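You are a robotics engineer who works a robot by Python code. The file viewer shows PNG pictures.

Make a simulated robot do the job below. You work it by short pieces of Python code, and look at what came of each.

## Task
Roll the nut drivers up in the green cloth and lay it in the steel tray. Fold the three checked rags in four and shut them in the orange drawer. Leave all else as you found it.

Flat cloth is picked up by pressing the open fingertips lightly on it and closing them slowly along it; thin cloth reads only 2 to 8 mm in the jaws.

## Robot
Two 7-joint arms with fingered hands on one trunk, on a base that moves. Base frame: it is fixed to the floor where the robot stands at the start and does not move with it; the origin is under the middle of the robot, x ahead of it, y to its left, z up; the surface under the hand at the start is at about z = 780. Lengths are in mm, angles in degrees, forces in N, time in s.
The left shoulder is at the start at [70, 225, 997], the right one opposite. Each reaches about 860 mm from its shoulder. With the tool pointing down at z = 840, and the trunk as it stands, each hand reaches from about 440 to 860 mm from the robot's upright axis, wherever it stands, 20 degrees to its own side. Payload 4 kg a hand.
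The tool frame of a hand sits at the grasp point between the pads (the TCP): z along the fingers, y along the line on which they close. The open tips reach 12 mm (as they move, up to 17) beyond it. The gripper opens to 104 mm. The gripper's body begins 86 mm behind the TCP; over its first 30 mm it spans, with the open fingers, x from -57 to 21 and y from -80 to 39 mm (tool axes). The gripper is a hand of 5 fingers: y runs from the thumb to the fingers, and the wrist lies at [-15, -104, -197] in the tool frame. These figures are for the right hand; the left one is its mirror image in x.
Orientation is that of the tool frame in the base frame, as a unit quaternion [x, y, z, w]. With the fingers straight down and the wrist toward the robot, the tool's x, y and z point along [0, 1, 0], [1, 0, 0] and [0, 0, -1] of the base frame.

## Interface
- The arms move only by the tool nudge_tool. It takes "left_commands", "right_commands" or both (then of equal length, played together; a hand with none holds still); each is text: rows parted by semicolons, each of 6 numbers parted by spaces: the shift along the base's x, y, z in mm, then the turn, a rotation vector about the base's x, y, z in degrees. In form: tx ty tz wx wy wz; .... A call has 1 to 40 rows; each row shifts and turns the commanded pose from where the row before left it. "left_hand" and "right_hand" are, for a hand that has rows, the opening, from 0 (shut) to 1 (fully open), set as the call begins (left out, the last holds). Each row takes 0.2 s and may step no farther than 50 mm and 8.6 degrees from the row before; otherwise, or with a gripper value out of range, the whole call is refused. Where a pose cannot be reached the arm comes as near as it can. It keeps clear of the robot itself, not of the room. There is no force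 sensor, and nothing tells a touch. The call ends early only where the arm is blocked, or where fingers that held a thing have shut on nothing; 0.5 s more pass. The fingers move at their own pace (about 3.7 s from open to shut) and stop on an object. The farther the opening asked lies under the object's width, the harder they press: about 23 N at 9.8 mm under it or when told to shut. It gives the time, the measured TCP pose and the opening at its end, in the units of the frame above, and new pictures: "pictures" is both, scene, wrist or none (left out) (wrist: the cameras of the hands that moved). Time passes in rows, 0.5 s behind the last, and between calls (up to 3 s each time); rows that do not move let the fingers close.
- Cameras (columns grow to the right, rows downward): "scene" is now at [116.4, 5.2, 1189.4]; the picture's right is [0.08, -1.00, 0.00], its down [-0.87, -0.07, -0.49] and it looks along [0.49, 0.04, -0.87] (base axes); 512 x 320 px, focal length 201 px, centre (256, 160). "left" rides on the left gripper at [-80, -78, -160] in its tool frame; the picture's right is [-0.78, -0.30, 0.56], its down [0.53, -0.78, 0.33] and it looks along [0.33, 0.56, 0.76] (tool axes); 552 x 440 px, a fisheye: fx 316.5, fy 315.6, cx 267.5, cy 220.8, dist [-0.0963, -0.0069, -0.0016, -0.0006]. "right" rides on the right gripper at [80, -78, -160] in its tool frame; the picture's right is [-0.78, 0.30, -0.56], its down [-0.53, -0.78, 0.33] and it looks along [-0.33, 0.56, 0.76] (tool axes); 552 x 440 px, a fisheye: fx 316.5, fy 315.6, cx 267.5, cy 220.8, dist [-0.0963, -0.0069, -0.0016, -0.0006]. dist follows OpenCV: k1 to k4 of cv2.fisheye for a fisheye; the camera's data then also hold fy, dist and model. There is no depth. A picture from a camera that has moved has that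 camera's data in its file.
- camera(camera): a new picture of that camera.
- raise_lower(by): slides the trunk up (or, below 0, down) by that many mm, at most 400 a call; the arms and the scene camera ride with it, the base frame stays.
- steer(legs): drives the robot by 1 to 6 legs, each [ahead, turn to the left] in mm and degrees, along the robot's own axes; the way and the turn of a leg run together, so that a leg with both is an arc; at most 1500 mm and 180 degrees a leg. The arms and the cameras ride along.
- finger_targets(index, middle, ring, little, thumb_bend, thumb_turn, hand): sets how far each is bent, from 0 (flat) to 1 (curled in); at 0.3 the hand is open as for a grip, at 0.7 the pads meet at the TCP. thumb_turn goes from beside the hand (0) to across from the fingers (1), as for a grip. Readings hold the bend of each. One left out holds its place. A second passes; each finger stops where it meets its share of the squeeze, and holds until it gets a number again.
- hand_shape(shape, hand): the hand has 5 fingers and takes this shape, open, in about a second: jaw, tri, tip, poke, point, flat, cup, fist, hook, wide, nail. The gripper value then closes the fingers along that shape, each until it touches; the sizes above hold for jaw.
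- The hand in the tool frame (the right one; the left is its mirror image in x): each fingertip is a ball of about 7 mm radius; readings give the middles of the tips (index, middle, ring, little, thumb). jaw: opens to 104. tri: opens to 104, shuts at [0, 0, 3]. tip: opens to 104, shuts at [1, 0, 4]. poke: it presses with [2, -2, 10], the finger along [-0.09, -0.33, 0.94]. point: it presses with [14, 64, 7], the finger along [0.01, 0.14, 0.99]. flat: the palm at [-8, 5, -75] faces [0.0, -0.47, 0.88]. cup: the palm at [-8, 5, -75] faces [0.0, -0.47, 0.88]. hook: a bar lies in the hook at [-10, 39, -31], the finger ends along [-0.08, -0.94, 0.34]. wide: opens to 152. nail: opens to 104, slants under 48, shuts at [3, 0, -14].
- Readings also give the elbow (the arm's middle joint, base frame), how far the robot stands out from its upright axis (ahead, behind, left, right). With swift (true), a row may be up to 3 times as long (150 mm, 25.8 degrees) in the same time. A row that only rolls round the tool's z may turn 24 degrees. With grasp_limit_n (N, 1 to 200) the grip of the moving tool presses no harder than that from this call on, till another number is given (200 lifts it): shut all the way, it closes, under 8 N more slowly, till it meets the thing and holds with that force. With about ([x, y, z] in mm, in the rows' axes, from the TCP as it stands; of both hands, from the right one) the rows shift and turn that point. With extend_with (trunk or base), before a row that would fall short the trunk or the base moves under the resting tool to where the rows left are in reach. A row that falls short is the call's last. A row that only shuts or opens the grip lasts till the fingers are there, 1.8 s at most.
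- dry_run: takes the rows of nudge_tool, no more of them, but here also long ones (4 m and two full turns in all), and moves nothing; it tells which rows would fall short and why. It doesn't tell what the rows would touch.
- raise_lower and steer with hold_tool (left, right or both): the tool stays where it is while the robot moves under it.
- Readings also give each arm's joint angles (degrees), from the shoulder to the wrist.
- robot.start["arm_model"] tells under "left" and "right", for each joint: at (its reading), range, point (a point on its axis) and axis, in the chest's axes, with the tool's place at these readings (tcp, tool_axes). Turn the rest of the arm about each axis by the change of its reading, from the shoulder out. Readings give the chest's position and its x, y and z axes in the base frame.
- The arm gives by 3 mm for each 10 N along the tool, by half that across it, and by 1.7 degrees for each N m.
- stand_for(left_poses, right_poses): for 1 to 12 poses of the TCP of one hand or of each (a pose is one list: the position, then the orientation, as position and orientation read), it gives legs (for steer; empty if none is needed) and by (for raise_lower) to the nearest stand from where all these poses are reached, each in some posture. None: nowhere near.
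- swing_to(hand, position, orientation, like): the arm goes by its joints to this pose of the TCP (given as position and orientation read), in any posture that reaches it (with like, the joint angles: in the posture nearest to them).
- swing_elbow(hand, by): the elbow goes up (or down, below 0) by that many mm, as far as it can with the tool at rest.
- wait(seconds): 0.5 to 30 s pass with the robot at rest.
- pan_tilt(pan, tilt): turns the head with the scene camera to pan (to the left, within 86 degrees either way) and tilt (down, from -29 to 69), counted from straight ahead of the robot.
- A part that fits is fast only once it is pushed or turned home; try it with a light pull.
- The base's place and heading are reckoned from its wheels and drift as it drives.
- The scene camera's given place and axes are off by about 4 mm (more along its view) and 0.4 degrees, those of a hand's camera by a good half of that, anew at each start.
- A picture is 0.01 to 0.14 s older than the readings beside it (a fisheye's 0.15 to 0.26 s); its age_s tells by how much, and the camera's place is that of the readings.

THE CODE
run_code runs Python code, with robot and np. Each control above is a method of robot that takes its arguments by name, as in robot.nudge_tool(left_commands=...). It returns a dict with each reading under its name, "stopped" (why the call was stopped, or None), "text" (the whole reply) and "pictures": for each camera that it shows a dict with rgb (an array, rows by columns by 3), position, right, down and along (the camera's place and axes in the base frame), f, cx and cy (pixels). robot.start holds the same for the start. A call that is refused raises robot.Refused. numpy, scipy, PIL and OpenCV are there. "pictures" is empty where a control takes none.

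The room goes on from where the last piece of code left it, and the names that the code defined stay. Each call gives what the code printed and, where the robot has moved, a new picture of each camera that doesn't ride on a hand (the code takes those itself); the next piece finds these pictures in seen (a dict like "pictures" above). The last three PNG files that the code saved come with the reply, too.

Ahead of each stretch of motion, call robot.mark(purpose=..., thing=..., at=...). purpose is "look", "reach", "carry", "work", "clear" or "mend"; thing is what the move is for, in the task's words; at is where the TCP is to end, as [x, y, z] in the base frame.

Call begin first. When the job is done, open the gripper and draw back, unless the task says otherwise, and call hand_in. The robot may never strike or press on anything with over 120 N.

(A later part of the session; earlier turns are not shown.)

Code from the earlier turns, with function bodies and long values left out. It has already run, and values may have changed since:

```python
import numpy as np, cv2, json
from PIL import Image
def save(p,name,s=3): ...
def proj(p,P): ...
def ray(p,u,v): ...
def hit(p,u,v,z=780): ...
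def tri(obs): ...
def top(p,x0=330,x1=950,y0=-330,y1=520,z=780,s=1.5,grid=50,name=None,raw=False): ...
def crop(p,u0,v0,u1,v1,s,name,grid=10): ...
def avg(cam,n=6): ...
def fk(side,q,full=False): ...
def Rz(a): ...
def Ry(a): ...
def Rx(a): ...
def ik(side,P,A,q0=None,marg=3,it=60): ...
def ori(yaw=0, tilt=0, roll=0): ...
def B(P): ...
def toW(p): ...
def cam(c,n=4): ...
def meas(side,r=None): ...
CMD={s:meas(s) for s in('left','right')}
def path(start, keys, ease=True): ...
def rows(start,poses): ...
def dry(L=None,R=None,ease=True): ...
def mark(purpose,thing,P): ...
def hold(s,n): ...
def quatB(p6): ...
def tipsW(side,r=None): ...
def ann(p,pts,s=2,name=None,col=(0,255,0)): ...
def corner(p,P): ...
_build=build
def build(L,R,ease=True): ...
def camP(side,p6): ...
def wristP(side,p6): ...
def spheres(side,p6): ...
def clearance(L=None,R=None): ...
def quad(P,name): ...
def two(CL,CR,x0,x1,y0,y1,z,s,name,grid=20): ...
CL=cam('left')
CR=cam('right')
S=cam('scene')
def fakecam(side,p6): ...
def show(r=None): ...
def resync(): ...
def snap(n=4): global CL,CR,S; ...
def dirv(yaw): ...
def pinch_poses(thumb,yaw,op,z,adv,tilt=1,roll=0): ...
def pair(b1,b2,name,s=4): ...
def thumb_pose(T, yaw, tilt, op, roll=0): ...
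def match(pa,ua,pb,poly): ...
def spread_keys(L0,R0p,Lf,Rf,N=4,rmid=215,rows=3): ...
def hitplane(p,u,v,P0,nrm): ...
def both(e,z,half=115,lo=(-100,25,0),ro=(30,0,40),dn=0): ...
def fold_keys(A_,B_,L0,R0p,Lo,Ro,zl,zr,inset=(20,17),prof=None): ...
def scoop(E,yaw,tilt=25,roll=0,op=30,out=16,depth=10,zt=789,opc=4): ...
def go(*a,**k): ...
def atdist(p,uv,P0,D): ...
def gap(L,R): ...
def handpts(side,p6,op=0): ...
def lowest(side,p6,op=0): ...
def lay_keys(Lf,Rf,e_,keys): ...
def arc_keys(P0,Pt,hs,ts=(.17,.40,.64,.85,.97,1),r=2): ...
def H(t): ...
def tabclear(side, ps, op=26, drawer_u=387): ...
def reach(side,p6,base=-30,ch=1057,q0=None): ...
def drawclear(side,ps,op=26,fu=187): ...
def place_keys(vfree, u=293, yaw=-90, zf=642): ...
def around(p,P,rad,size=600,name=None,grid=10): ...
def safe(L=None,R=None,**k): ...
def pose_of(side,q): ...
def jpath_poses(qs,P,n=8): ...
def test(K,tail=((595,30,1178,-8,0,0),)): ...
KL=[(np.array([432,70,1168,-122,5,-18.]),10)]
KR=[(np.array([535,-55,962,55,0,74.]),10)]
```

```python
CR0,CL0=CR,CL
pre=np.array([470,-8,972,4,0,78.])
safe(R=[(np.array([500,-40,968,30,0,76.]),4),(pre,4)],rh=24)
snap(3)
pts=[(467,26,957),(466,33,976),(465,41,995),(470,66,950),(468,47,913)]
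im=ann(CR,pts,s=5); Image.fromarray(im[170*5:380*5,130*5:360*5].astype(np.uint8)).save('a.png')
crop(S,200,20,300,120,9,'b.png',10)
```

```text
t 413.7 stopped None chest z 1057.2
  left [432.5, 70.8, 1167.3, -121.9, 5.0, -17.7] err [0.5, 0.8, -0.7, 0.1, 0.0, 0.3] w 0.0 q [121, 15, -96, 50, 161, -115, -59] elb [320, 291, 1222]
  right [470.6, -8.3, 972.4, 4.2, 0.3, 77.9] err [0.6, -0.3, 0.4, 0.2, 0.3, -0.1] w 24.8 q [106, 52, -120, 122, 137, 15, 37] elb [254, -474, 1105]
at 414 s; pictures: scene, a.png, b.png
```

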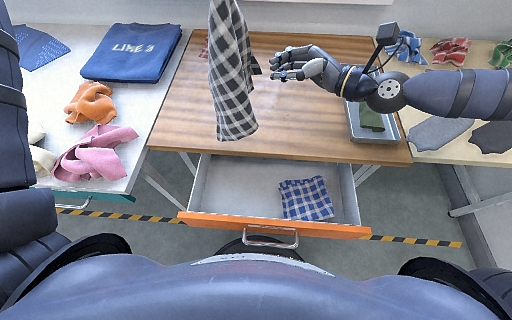

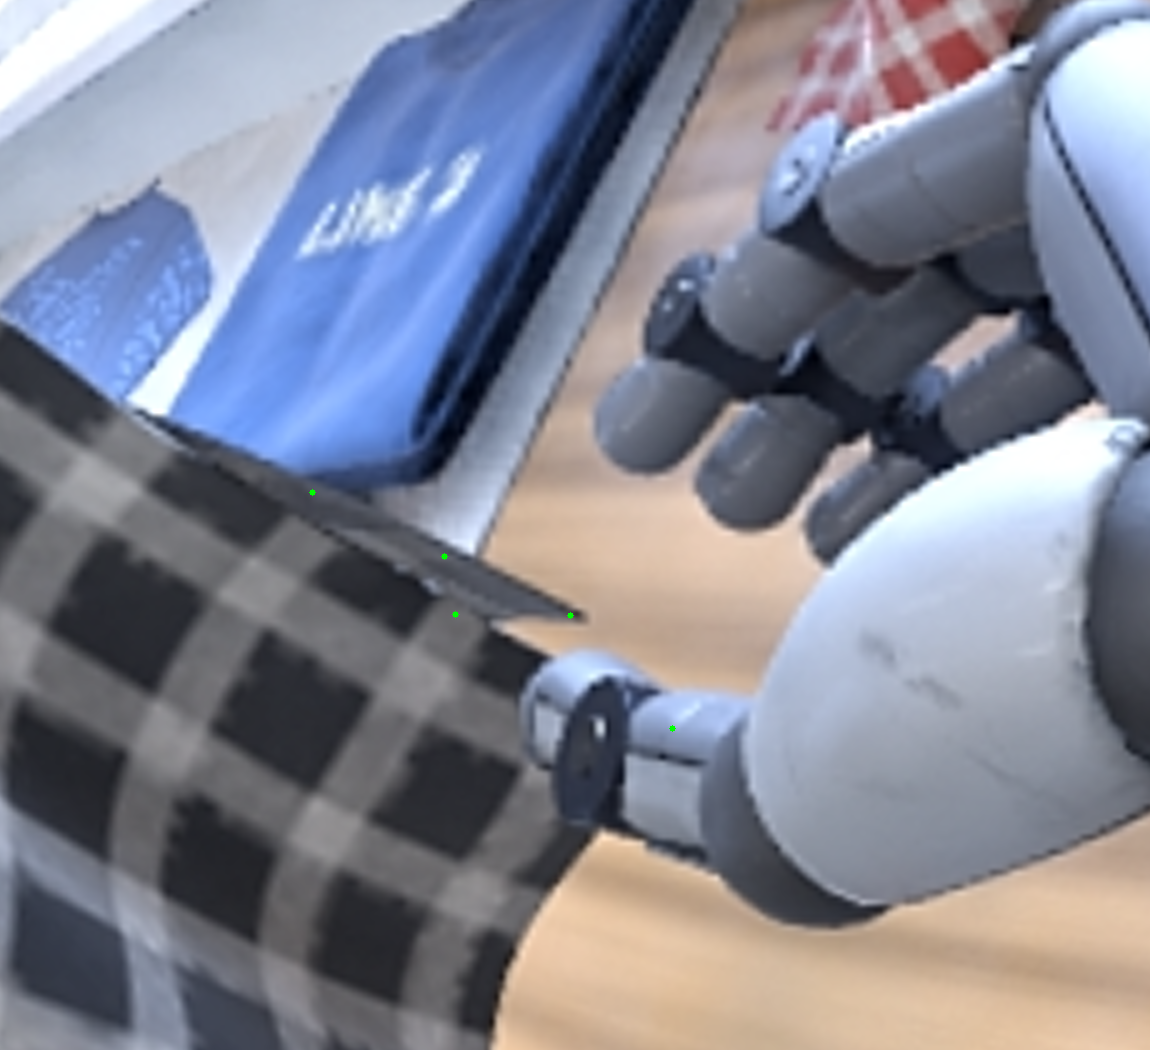

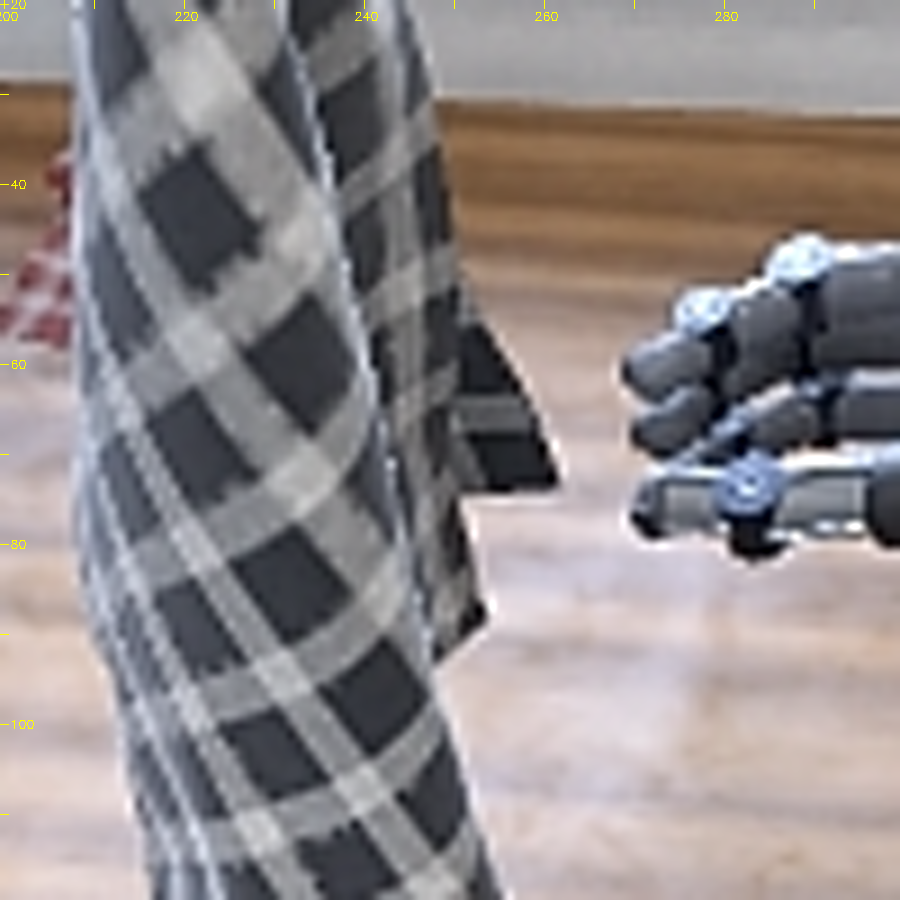

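```python
snap(4); show()
a=ann(CR,[(467,24,957),(466,33,976),(465,41,995),(468,47,913)],2)
b=ann(CL,[(467,24,957),(466,33,976),(465,41,995),(468,47,913)],2)
Image.fromarray(np.hstack([b,a])).save('a.png')
ann(S,[(467,24,957),(466,33,976),(465,41,995),(468,47,913)],3,'b.png');
print(tipsW('right') if True else '')
```

```text
t 413.7 stopped None chest z 1057.2
  left [432.5, 70.8, 1167.3, -121.9, 5.0, -17.7] err [0.5, 0.8, -0.7, 0.1, 0.0, 0.3] w 0.0 q [121, 15, -96, 50, 161, -115, -59] elb [320, 291, 1222]
  right [470.6, -8.3, 972.4, 4.2, 0.3, 77.9] err [0.6, -0.3, 0.4, 0.2, 0.3, -0.1] w 24.8 q [106, 52, -120, 122, 137, 15, 37] elb [254, -474, 1105]
[[489.82348642  -1.81580818 978.36209909]
 [489.60374288  -5.88484602 960.51035845]
 [491.21611341 -11.89722248 945.87370614]
 [494.44169127 -26.38936269 933.69899795]
 [450.41911212  -6.86771941 971.48071269]]
at 414 s; pictures: b.png
```

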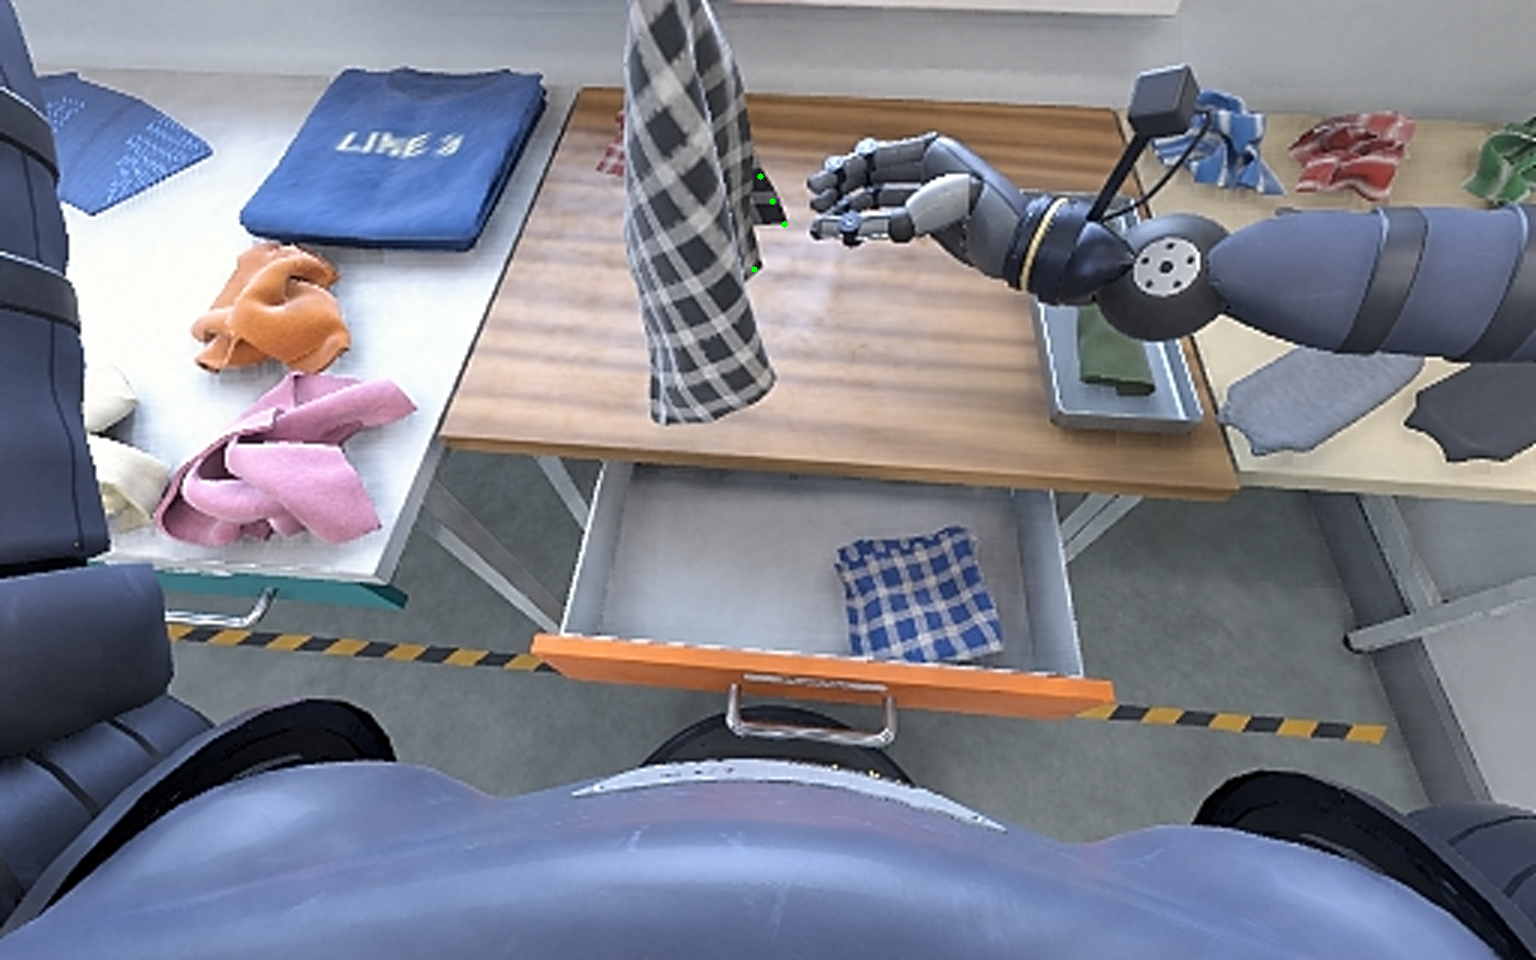

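View a.png

```text
The path a.png is not an absolute path, it should start with `/`. Maybe you meant /a.png?
```

```python
import os; print(os.getcwd())
a=ann(CR,[(467,24,957),(466,33,976),(465,41,995),(468,47,913)],2)
b=ann(CL,[(467,24,957),(466,33,976),(465,41,995),(468,47,913)],2)
Image.fromarray(a).save('a1.png'); Image.fromarray(b).save('a2.png')
```

```text
/workdir/runs/start0
at 414 s; pictures: a1.png, a2.png
```

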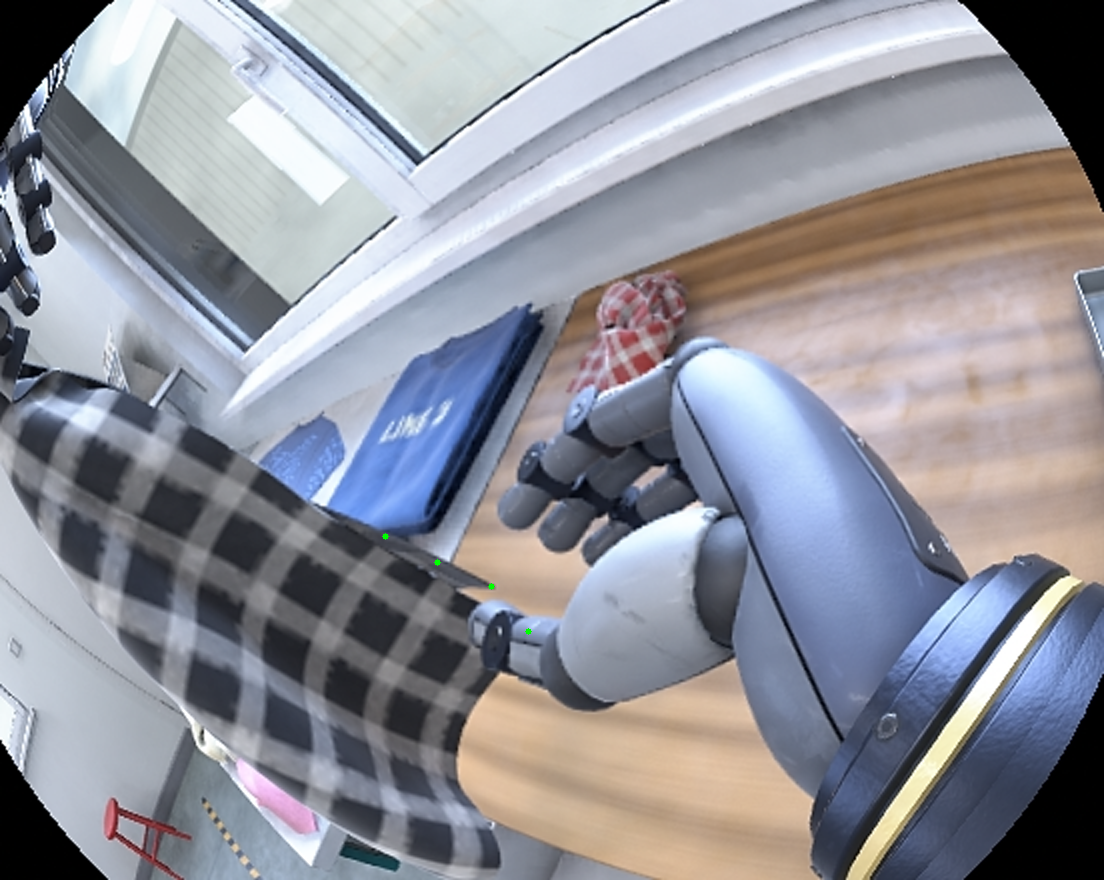

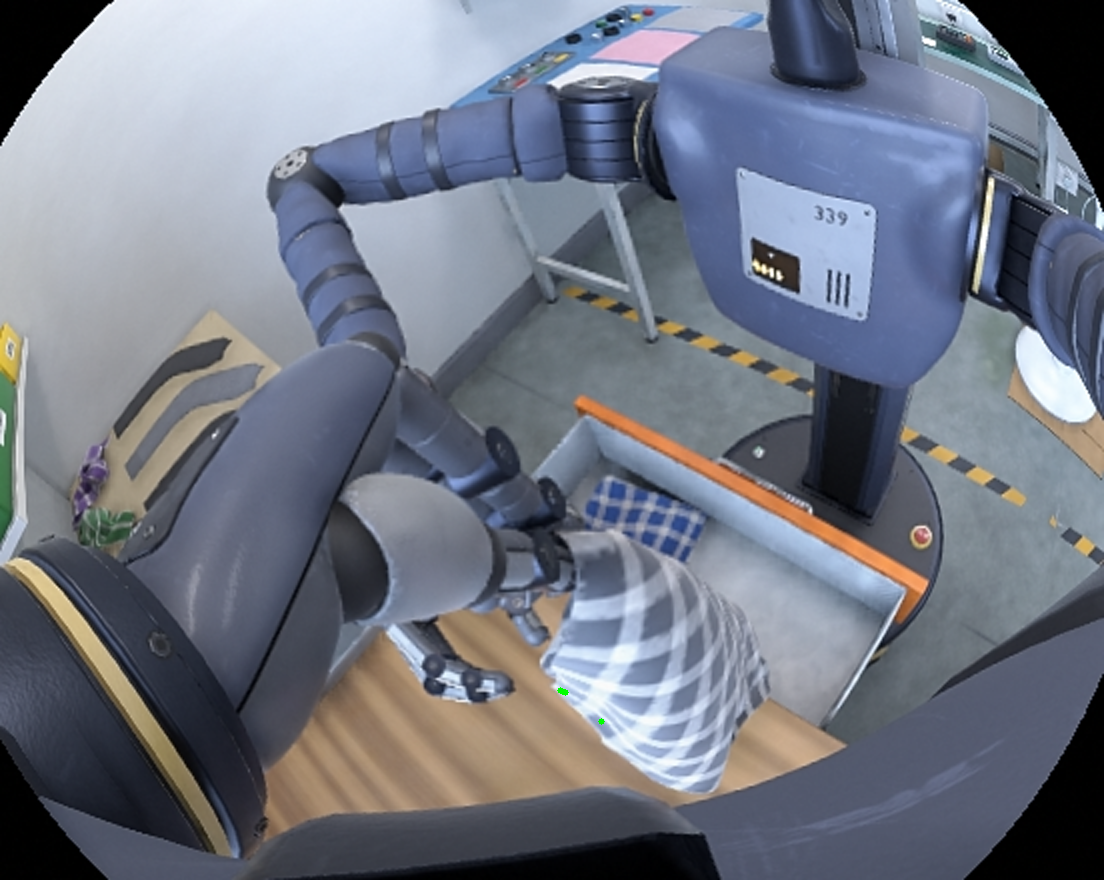

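```python
P=np.array([468,39,968,4,0,78.])
mark('reach','black checked rag',P)
safe(R=[(P,4)])
snap(4)
Image.fromarray(np.hstack([around(CR,P[:3],70,700),around(S,P[:3],90,700)])).save('a1.png')
```

```text
t 415.3 stopped None chest z 1057.1
  left [432.7, 70.7, 1167.3, -121.9, 5.0, -17.7] err [0.7, 0.7, -0.7, 0.1, 0.0, 0.3] w 0.0 q [121, 15, -96, 50, 161, -115, -59] elb [320, 291, 1222]
  right [468.3, 38.4, 968.0, 3.8, 0.2, 77.9] err [0.3, -0.6, -0.0, -0.2, 0.2, -0.1] w 24.8 q [108, 42, -124, 122, 145, 24, 34] elb [291, -432, 1125]
at 415 s; pictures: scene, a1.png
```

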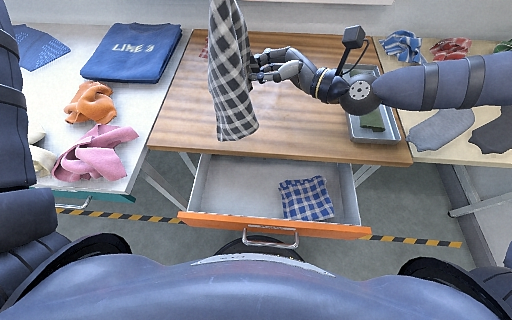

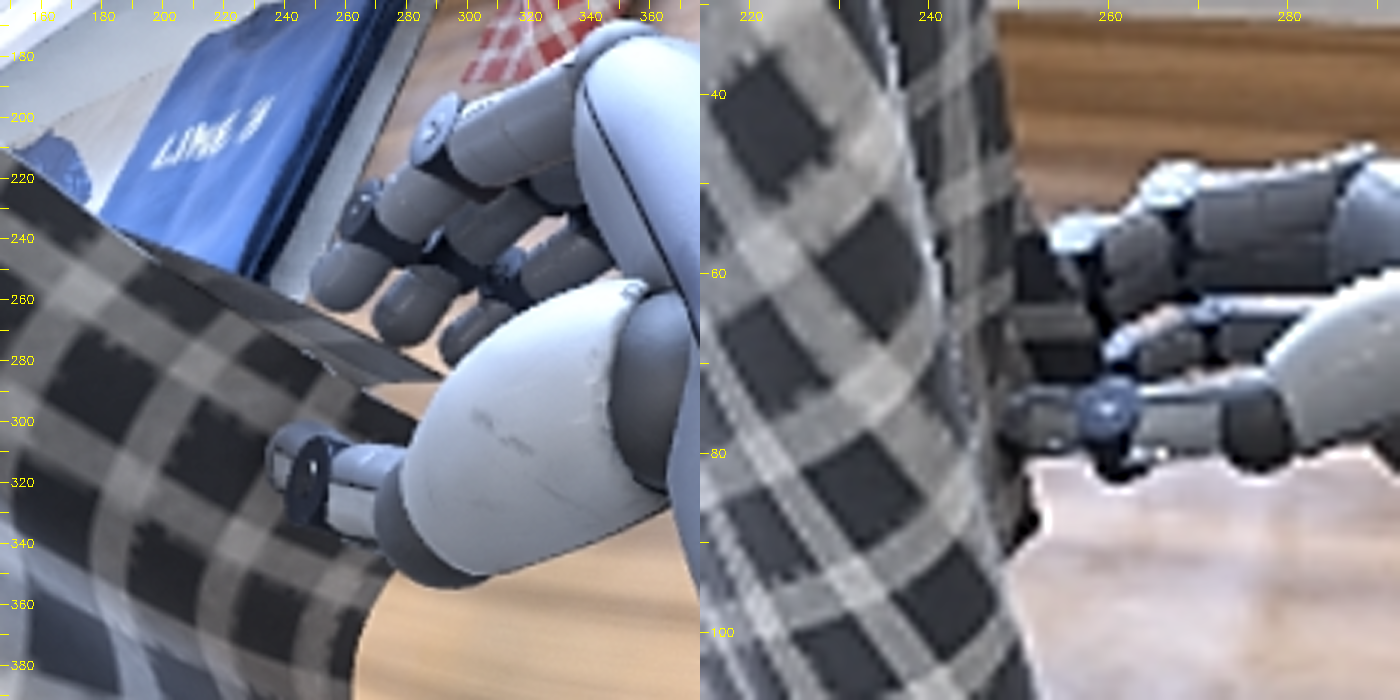

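```python
mark('reach','black checked rag',P)
go(R=[(P,6)],rh=0,grasp_limit_n=12)
snap(4)
Image.fromarray(np.hstack([around(CR,P[:3],70,700),around(S,P[:3],90,700)])).save('a1.png')
print(tipsW('right').round())
```

```text
t 417.3 stopped None chest z 1057.1
  left [432.7, 70.6, 1167.2, -121.9, 5.0, -17.7] err [0.7, 0.6, -0.8, 0.1, 0.0, 0.3] w 0.0 q [121, 15, -96, 50, 161, -115, -59] elb [320, 291, 1222]
  right [468.4, 38.7, 967.7, 3.8, 0.2, 77.9] err [0.4, -0.3, -0.3, -0.2, 0.2, -0.1] w 0.0 q [108, 42, -124, 122, 145, 24, 34] elb [291, -432, 1125]
[[471.  45. 971.]
 [470.  41. 956.]
 [469.  33. 941.]
 [472.  18. 929.]
 [460.  41. 966.]]
at 417 s; pictures: scene, a1.png
```

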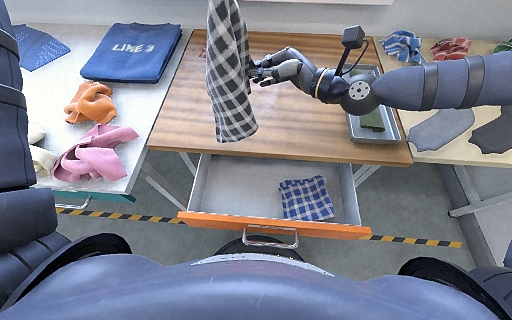

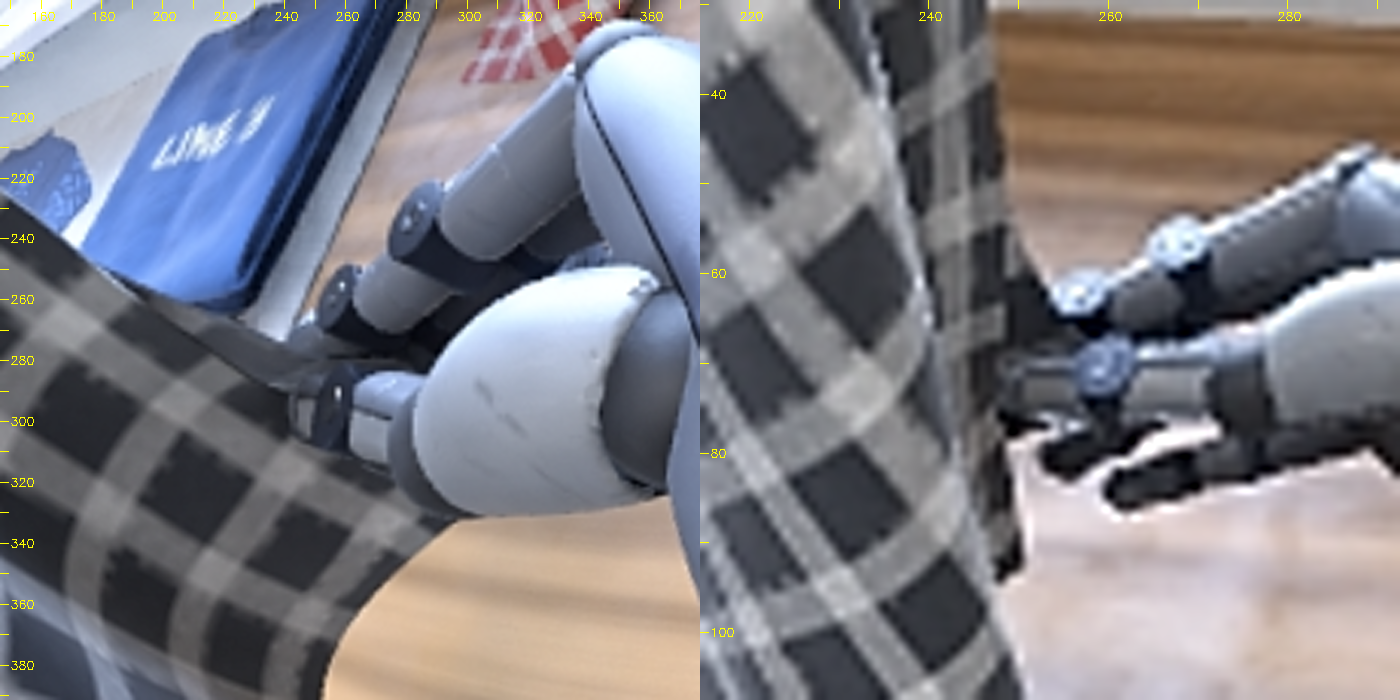

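```python
L0=CMD['left'].copy(); R0p=CMD['right'].copy()
Lf=np.array([655,103,1066,-14,0,0.]); Rf=np.array([655,-101,1066,14,0,15.])
print(gap(Lf,Rf))
KL,KR=spread_keys(L0,R0p,Lf,Rf,N=5,rmid=190,rows=4)
for a,b in zip(KL,KR): print(a[0].round(),b[0].round(),gap(a[0],b[0]))
dry(KL,KR)
```

```text
75.0
[ 475.   81. 1157. -100.    4.  -14.] [507.   7. 978.   6.   0.  65.] 129.0
[ 519.   94. 1140.  -79.    3.  -11.] [545. -27. 995.   8.   0.  53.] 143.0
[ 564.  104. 1115.  -57.    2.   -7.] [ 582.  -59. 1018.   10.    0.   40.] 148.0
[ 6.100e+02  1.070e+02  1.089e+03 -3.600e+01  1.000e+00 -4.000e+00] [ 618.  -84. 1044.   12.    0.   28.] 150.0
[ 655.  103. 1066.  -14.    0.    0.] [ 655. -101. 1066.   14.    0.   15.] 75.0
{'left': array([15.4,  6.7]), 'right': array([14.9,  3.9])}
every row is in reach
left fingertips at the last pose, as now bent (base frame): [[619.0, 252.0, 1060.0], [615.0, 271.0, 1062.0], [611.0, 287.0, 1066.0], [612.0, 302.0, 1078.0], [607.0, 261.0, 1062.0]]
right fingertips at the last pose, as now bent (base frame): [[660.0, 67.0, 1064.0], [666.0, 52.0, 1060.0], [672.0, 37.0, 1058.0], [683.0, 23.0, 1067.0], [653.0, 56.0, 1062.0]]
at 417 s; pictures: scene
```

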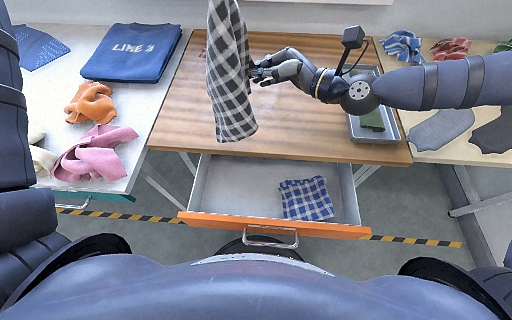

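```python
e_=np.array([1.,0])
KL2,KR2=lay_keys(Lf,Rf,e_,[(10,-26,1,8),(-30,-44,1,10),(-75,-85,1,8),(-135,-140,1,4),(-192,-170,1,0)])
KL3,KR3=fold_keys((660,120),(660,-120),KL2[-1][0],KR2[-1][0],(-14,-20,0),(14,-20,15),800,803)
one=lambda K:[(k[0],1) for k in K]
ps,kw,mx=_build(one(KL+KL2+KL3),one(KR+KR2+KR3),False)
print(mx); print(robot.dry_run(**kw)['text'])
```

```text
{'left': [np.float64(81.39410298049853), np.float64(22.193624643425213)], 'right': [np.float64(81.39410298049853), np.float64(12.757110421692405)]}
every row is in reach
left fingertips at the last pose, as now bent (base frame): [[602.0, 248.0, 791.0], [599.0, 267.0, 795.0], [597.0, 283.0, 800.0], [602.0, 298.0, 811.0], [592.0, 257.0, 797.0]]
right fingertips at the last pose, as now bent (base frame): [[645.0, 61.0, 800.0], [650.0, 46.0, 797.0], [656.0, 31.0, 796.0], [669.0, 17.0, 803.0], [638.0, 51.0, 802.0]]
at 417 s; pictures: scene
```

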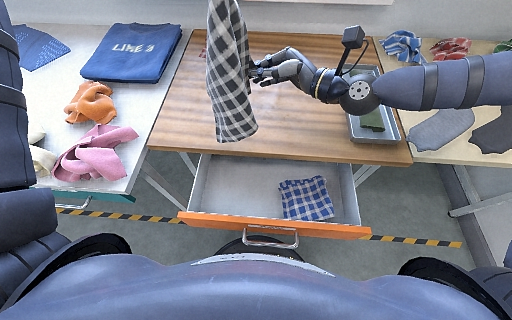

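```python
mark('work','black checked rag',Lf)
safe(KL,KR)
snap(3)
Image.fromarray(np.hstack([ann(CL,[],1.5),ann(CR,[],1.5)])).save('a1.png')
crop(S,150,0,370,170,5,'a2.png');
```

```text
t 421.7 stopped None chest z 1057.4
  left [656.0, 103.1, 1065.8, -14.1, 0.4, 0.1] err [1.0, 0.1, -0.2, -0.1, 0.4, 0.1] w 0.0 q [127, 19, -119, 65, 110, -58, 28] elb [301, 319, 1239]
  right [655.2, -101.3, 1065.9, 14.3, 0.0, 15.0] err [0.2, -0.3, -0.1, 0.3, 0.0, 0.0] w 0.0 q [126, 23, -122, 64, 127, -52, 22] elb [299, -340, 1232]
at 424 s; pictures: scene, a1.png, a2.png
```

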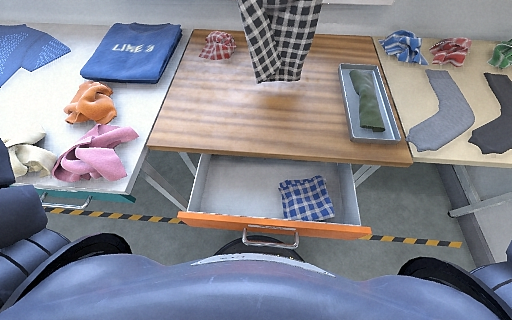

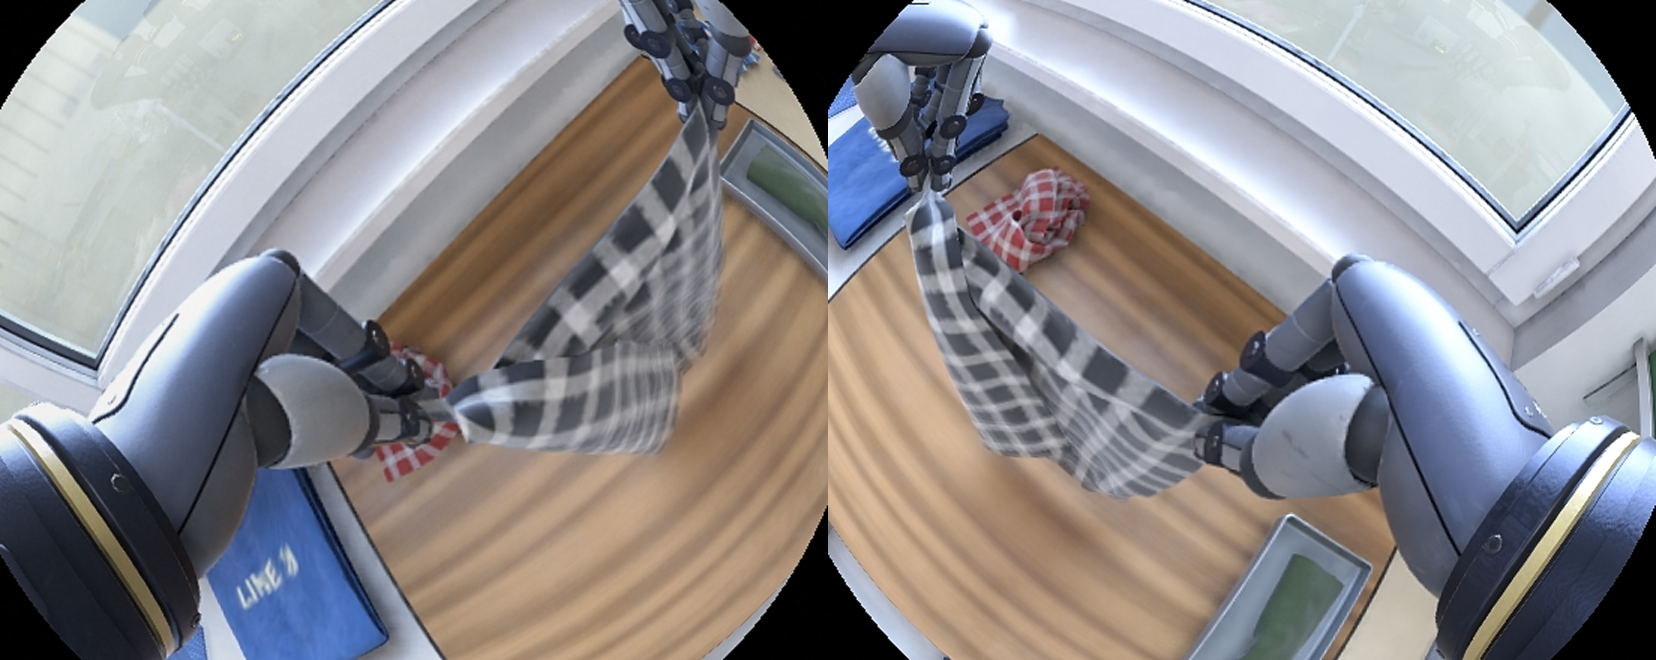

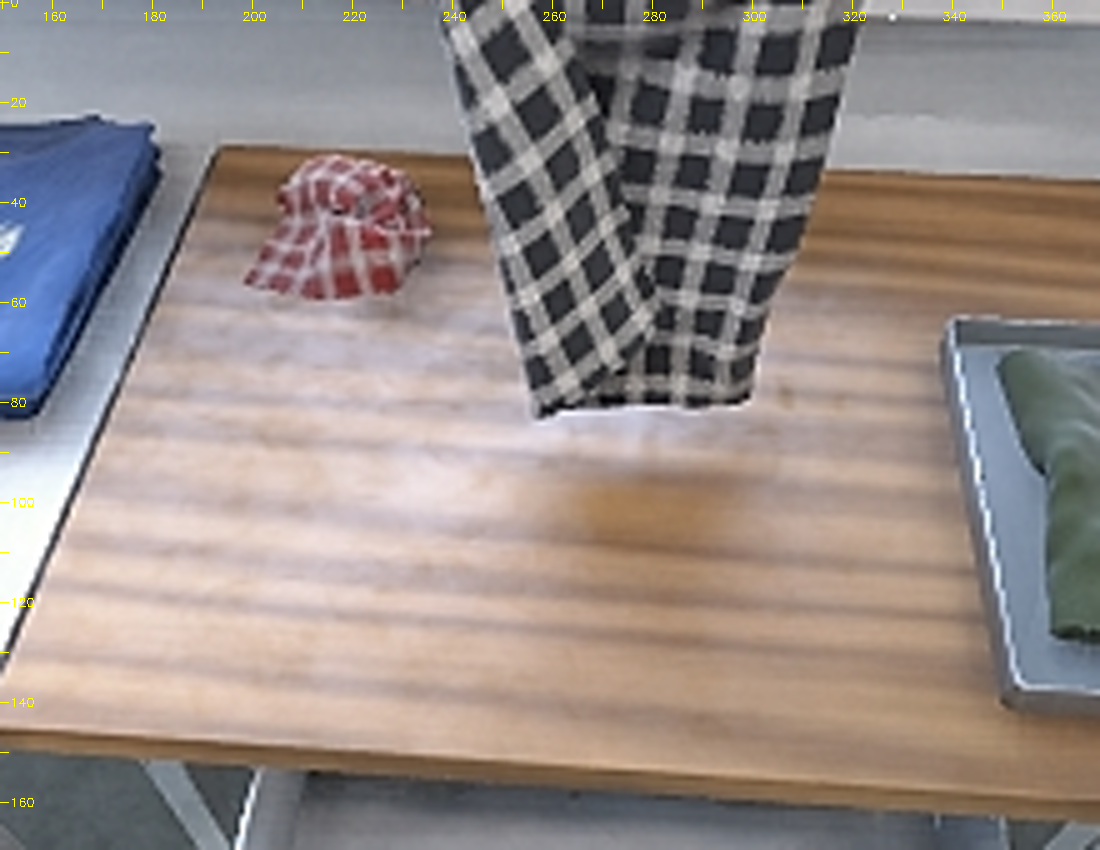

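```python
snap(5)
PL=meas('left')[:3]; PR=meas('right')[:3]
Image.fromarray(np.hstack([around(CL,PL+[0,-30,-20],75,800),around(CR,PL+[0,-20,-40],90,800)])).save('a1.png')
Image.fromarray(np.hstack([around(CL,PR+[0,20,-40],110,800),around(CR,PR+[0,40,-30],90,800)])).save('a2.png')
crop(S,220,0,340,100,8,'a3.png');
```

```text
at 424 s; pictures: a1.png, a2.png, a3.png
```

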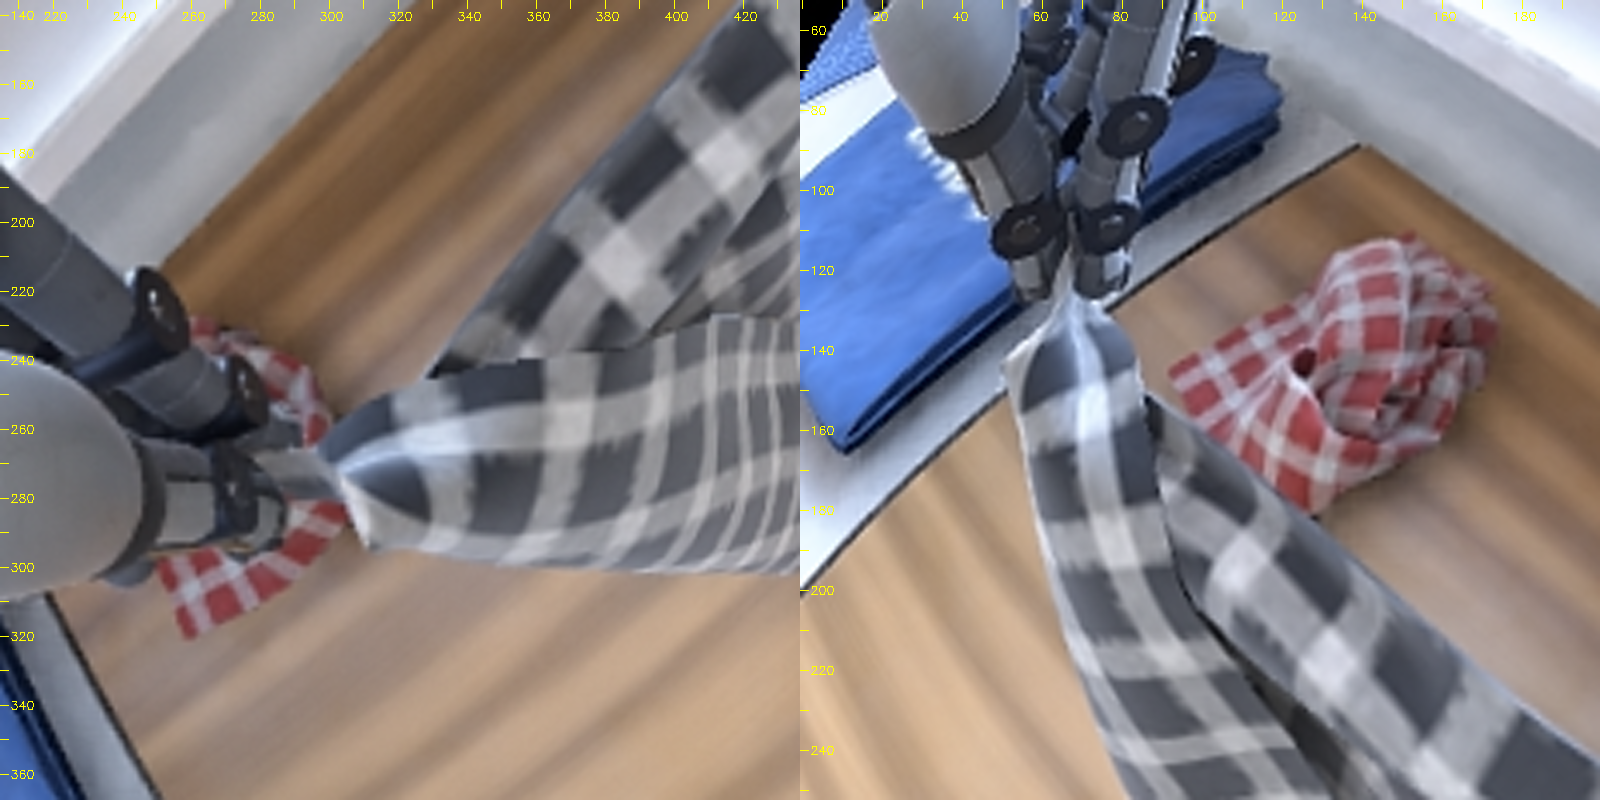

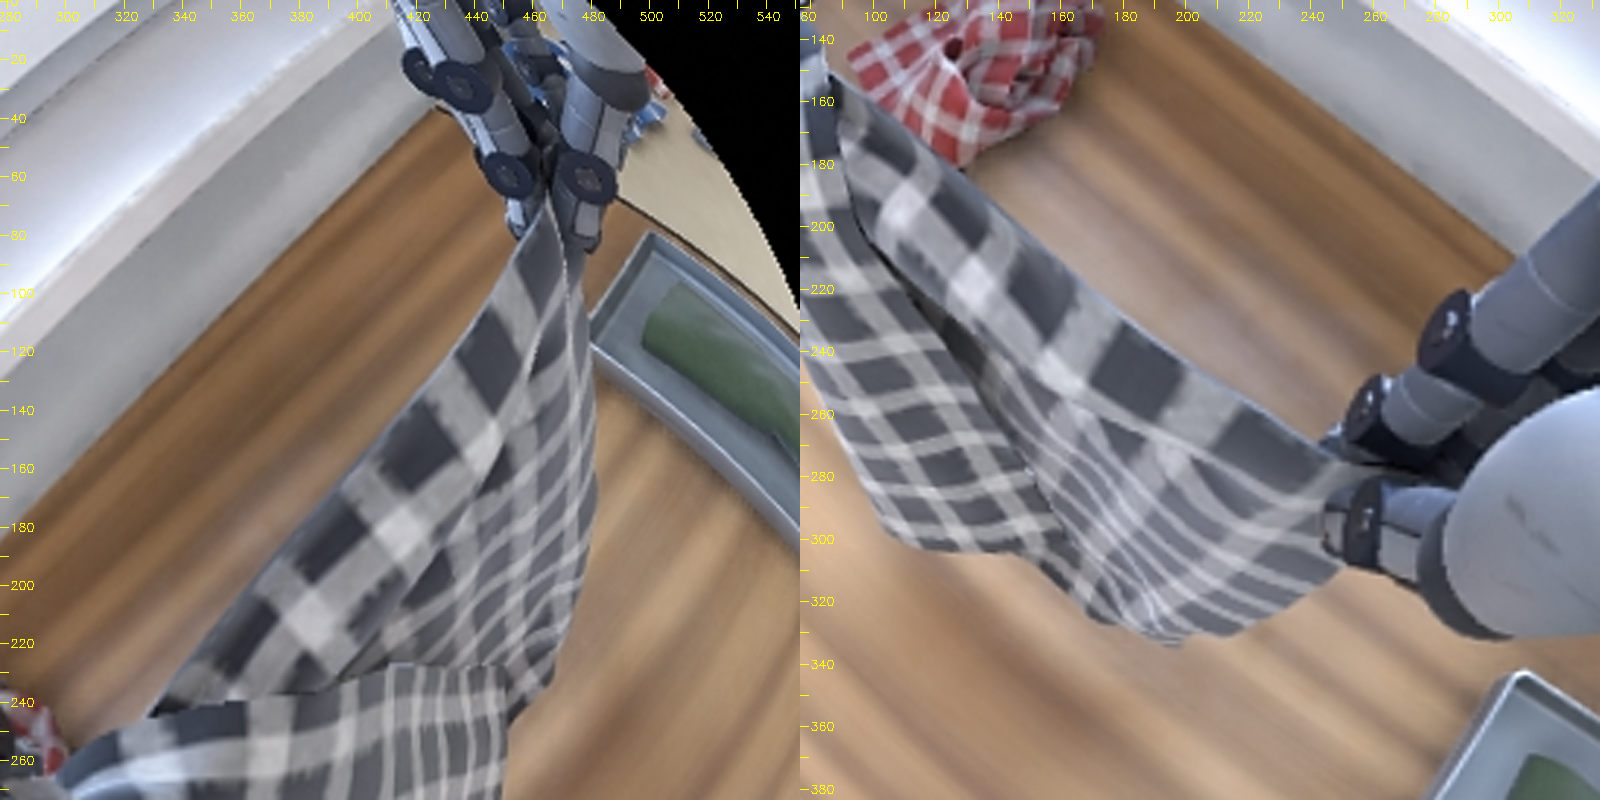

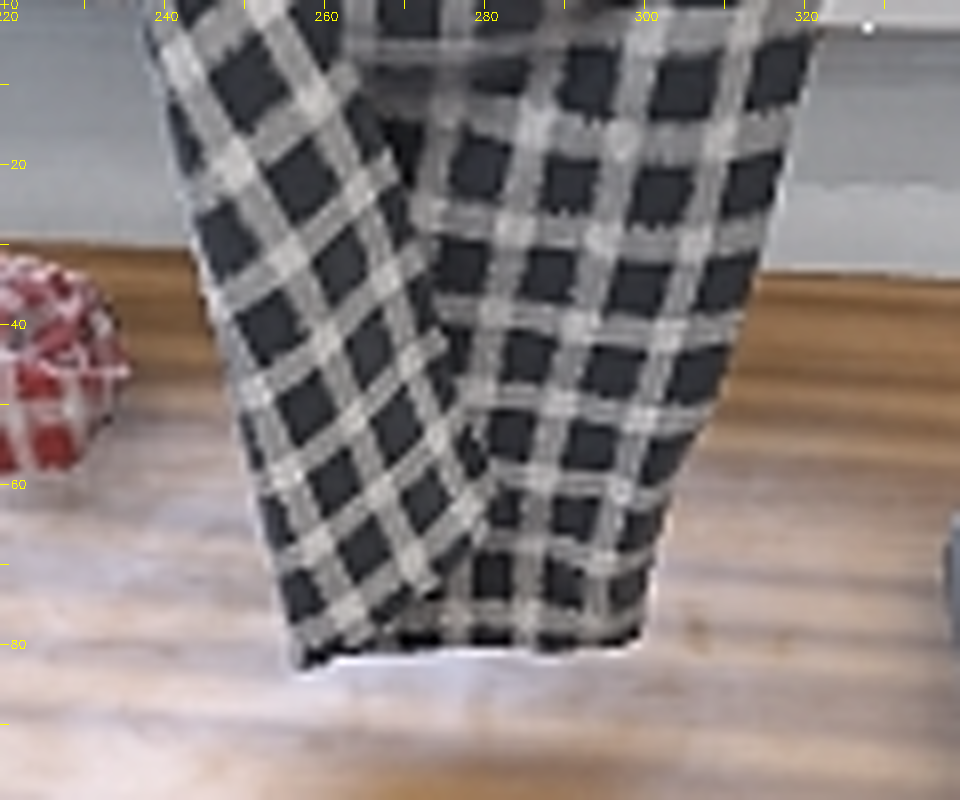

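```python
cl=[(441.8,154),(410.3,184.8),(380.5,217.7)]; cr=[(110,191),(131,217),(161.3,248.6),(196.5,274)]
for a in cl:
    for b in cr:
        X,res=tri([(CL,*a),(CR,*b)]); print(a,b,X,res)
print(tipsW('left').round(),tipsW('right').round())
for p in [(655,108,1066,-100,25,15),(655,108,1066,-110,30,10),(655,108,1066,-125,30,0),(560,108,980,-100,25,15),(463,108,896,-100,25,15),(640,108,803,-100,25,5),(640,108,803,-90,30,0)]:
    print(p,reach('left',np.array(p,float)),lowest('left',np.array(p,float),0))
```

```text
(441.8, 154) (110, 191) [ 618.3   -8.3 1101. ] [2.7 2.7]
(441.8, 154) (131, 217) [ 626.2  -17.9 1077.9] [0.3 0.3]
(441.8, 154) (161.3, 248.6) [ 640.3  -34.2 1039.3] [2.9 2.9]
(441.8, 154) (196.5, 274) [664.  -58.5 982.4] [4.8 4.8]
(410.3, 184.8) (110, 191) [ 630.8    7.3 1073.5] [0.4 0.4]
(410.3, 184.8) (131, 217) [ 643.1   -1.3 1039.5] [3. 3.]
(410.3, 184.8) (161.3, 248.6) [666.3 -17.4 978.1] [8.4 8.4]
(410.3, 184.8) (196.5, 274) [709.8 -44.7 874.7] [13.6 13.6]
(380.5, 217.7) (110, 191) [ 646.8   28.9 1035.1] [1.4 1.4]
(380.5, 217.7) (131, 217) [666.6  23.5 981.8] [6.3 6.3]
(380.5, 217.7) (161.3, 248.6) [706.8  11.1 876.8] [15.4 15.4]
(380.5, 217.7) (196.5, 274) [788.5 -14.9 680.5] [28.7 28.7]
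[[ 662.   94. 1060.]
 [ 662.  113. 1062.]
 [ 662.  131. 1066.]
 [ 667.  144. 1078.]
 [ 652.  106. 1062.]] [[ 658.  -94. 1063.]
 [ 659. -111. 1059.]
 [ 662. -127. 1059.]
 [ 668. -143. 1067.]
 [ 649. -103. 1062.]]
(655, 108, 1066, -100, 25, 15) (np.float64(0.2), [100.0, 20.0, -79.0, 30.0, 143.0, -86.0, -85.0], [351.0, 319.0, 1117.0]) 1053.0
(655, 108, 1066, -110, 30, 10) (np.float64(47.8), [101.0, 6.0, -71.0, 5.0, 141.0, -109.0, -94.0], [362.0, 242.0, 1127.0]) 1052.4
(655, 108, 1066, -125, 30, 0) (np.float64(230.2), [98.0, -20.0, -96.0, 5.0, 160.0, -112.0, -109.0], [340.0, 93.0, 1098.0]) 1052.4
(560, 108, 980, -100, 25, 15) (np.float64(0.0), [91.0, 45.0, -82.0, 78.0, 143.0, -62.0, -78.0], [289.0, 442.0, 1066.0]) 967.0
(463, 108, 896, -100, 25, 15) (np.float64(0.0), [85.0, 59.0, -88.0, 104.0, 141.0, -46.0, -80.0], [227.0, 497.0, 1041.0]) 883.0
(640, 108, 803, -100, 25, 5) (np.float64(1.1), [79.0, 9.0, -80.0, 7.0, 142.0, -91.0, -107.0], [363.0, 255.0, 996.0]) 789.9
(640, 108, 803, -90, 30, 0) (np.float64(0.1), [75.0, 18.0, -76.0, 24.0, 144.0, -81.0, -97.0], [350.0, 309.0, 978.0]) 789.4
at 424 s; pictures: none, as the robot has not moved
```

```python
Lf=np.array([615,128,1066,-108,22,10.]); Rf=np.array([615,-84,1066,6,0,14.])
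print(gap(Lf,Rf),reach('left',Lf))
mark('work','black checked rag',Lf)
safe([(Lf,14)],[(Rf,14)])
snap(3)
Image.fromarray(np.hstack([ann(CL,[],1.5),ann(CR,[],1.5)])).save('a1.png')
crop(S,180,0,360,140,6,'a2.png');
```

```text
155.0 (np.float64(0.1), [102.0, 19.0, -82.0, 26.0, 145.0, -99.0, -88.0], [350.0, 315.0, 1127.0])
t 427.4 stopped None chest z 1056.9
  left [615.6, 128.0, 1065.6, -107.8, 22.2, 10.0] err [0.6, -0.0, -0.4, 0.2, 0.2, -0.0] w 0.0 q [101, 20, -78, 28, 142, -99, -86] elb [351, 317, 1122]
  right [615.9, -84.1, 1065.8, 6.1, 0.1, 13.8] err [0.9, -0.1, -0.2, 0.1, 0.1, -0.2] w 0.0 q [133, 25, -124, 79, 116, -50, 45] elb [274, -349, 1258]
at 428 s; pictures: scene, a1.png, a2.png
```

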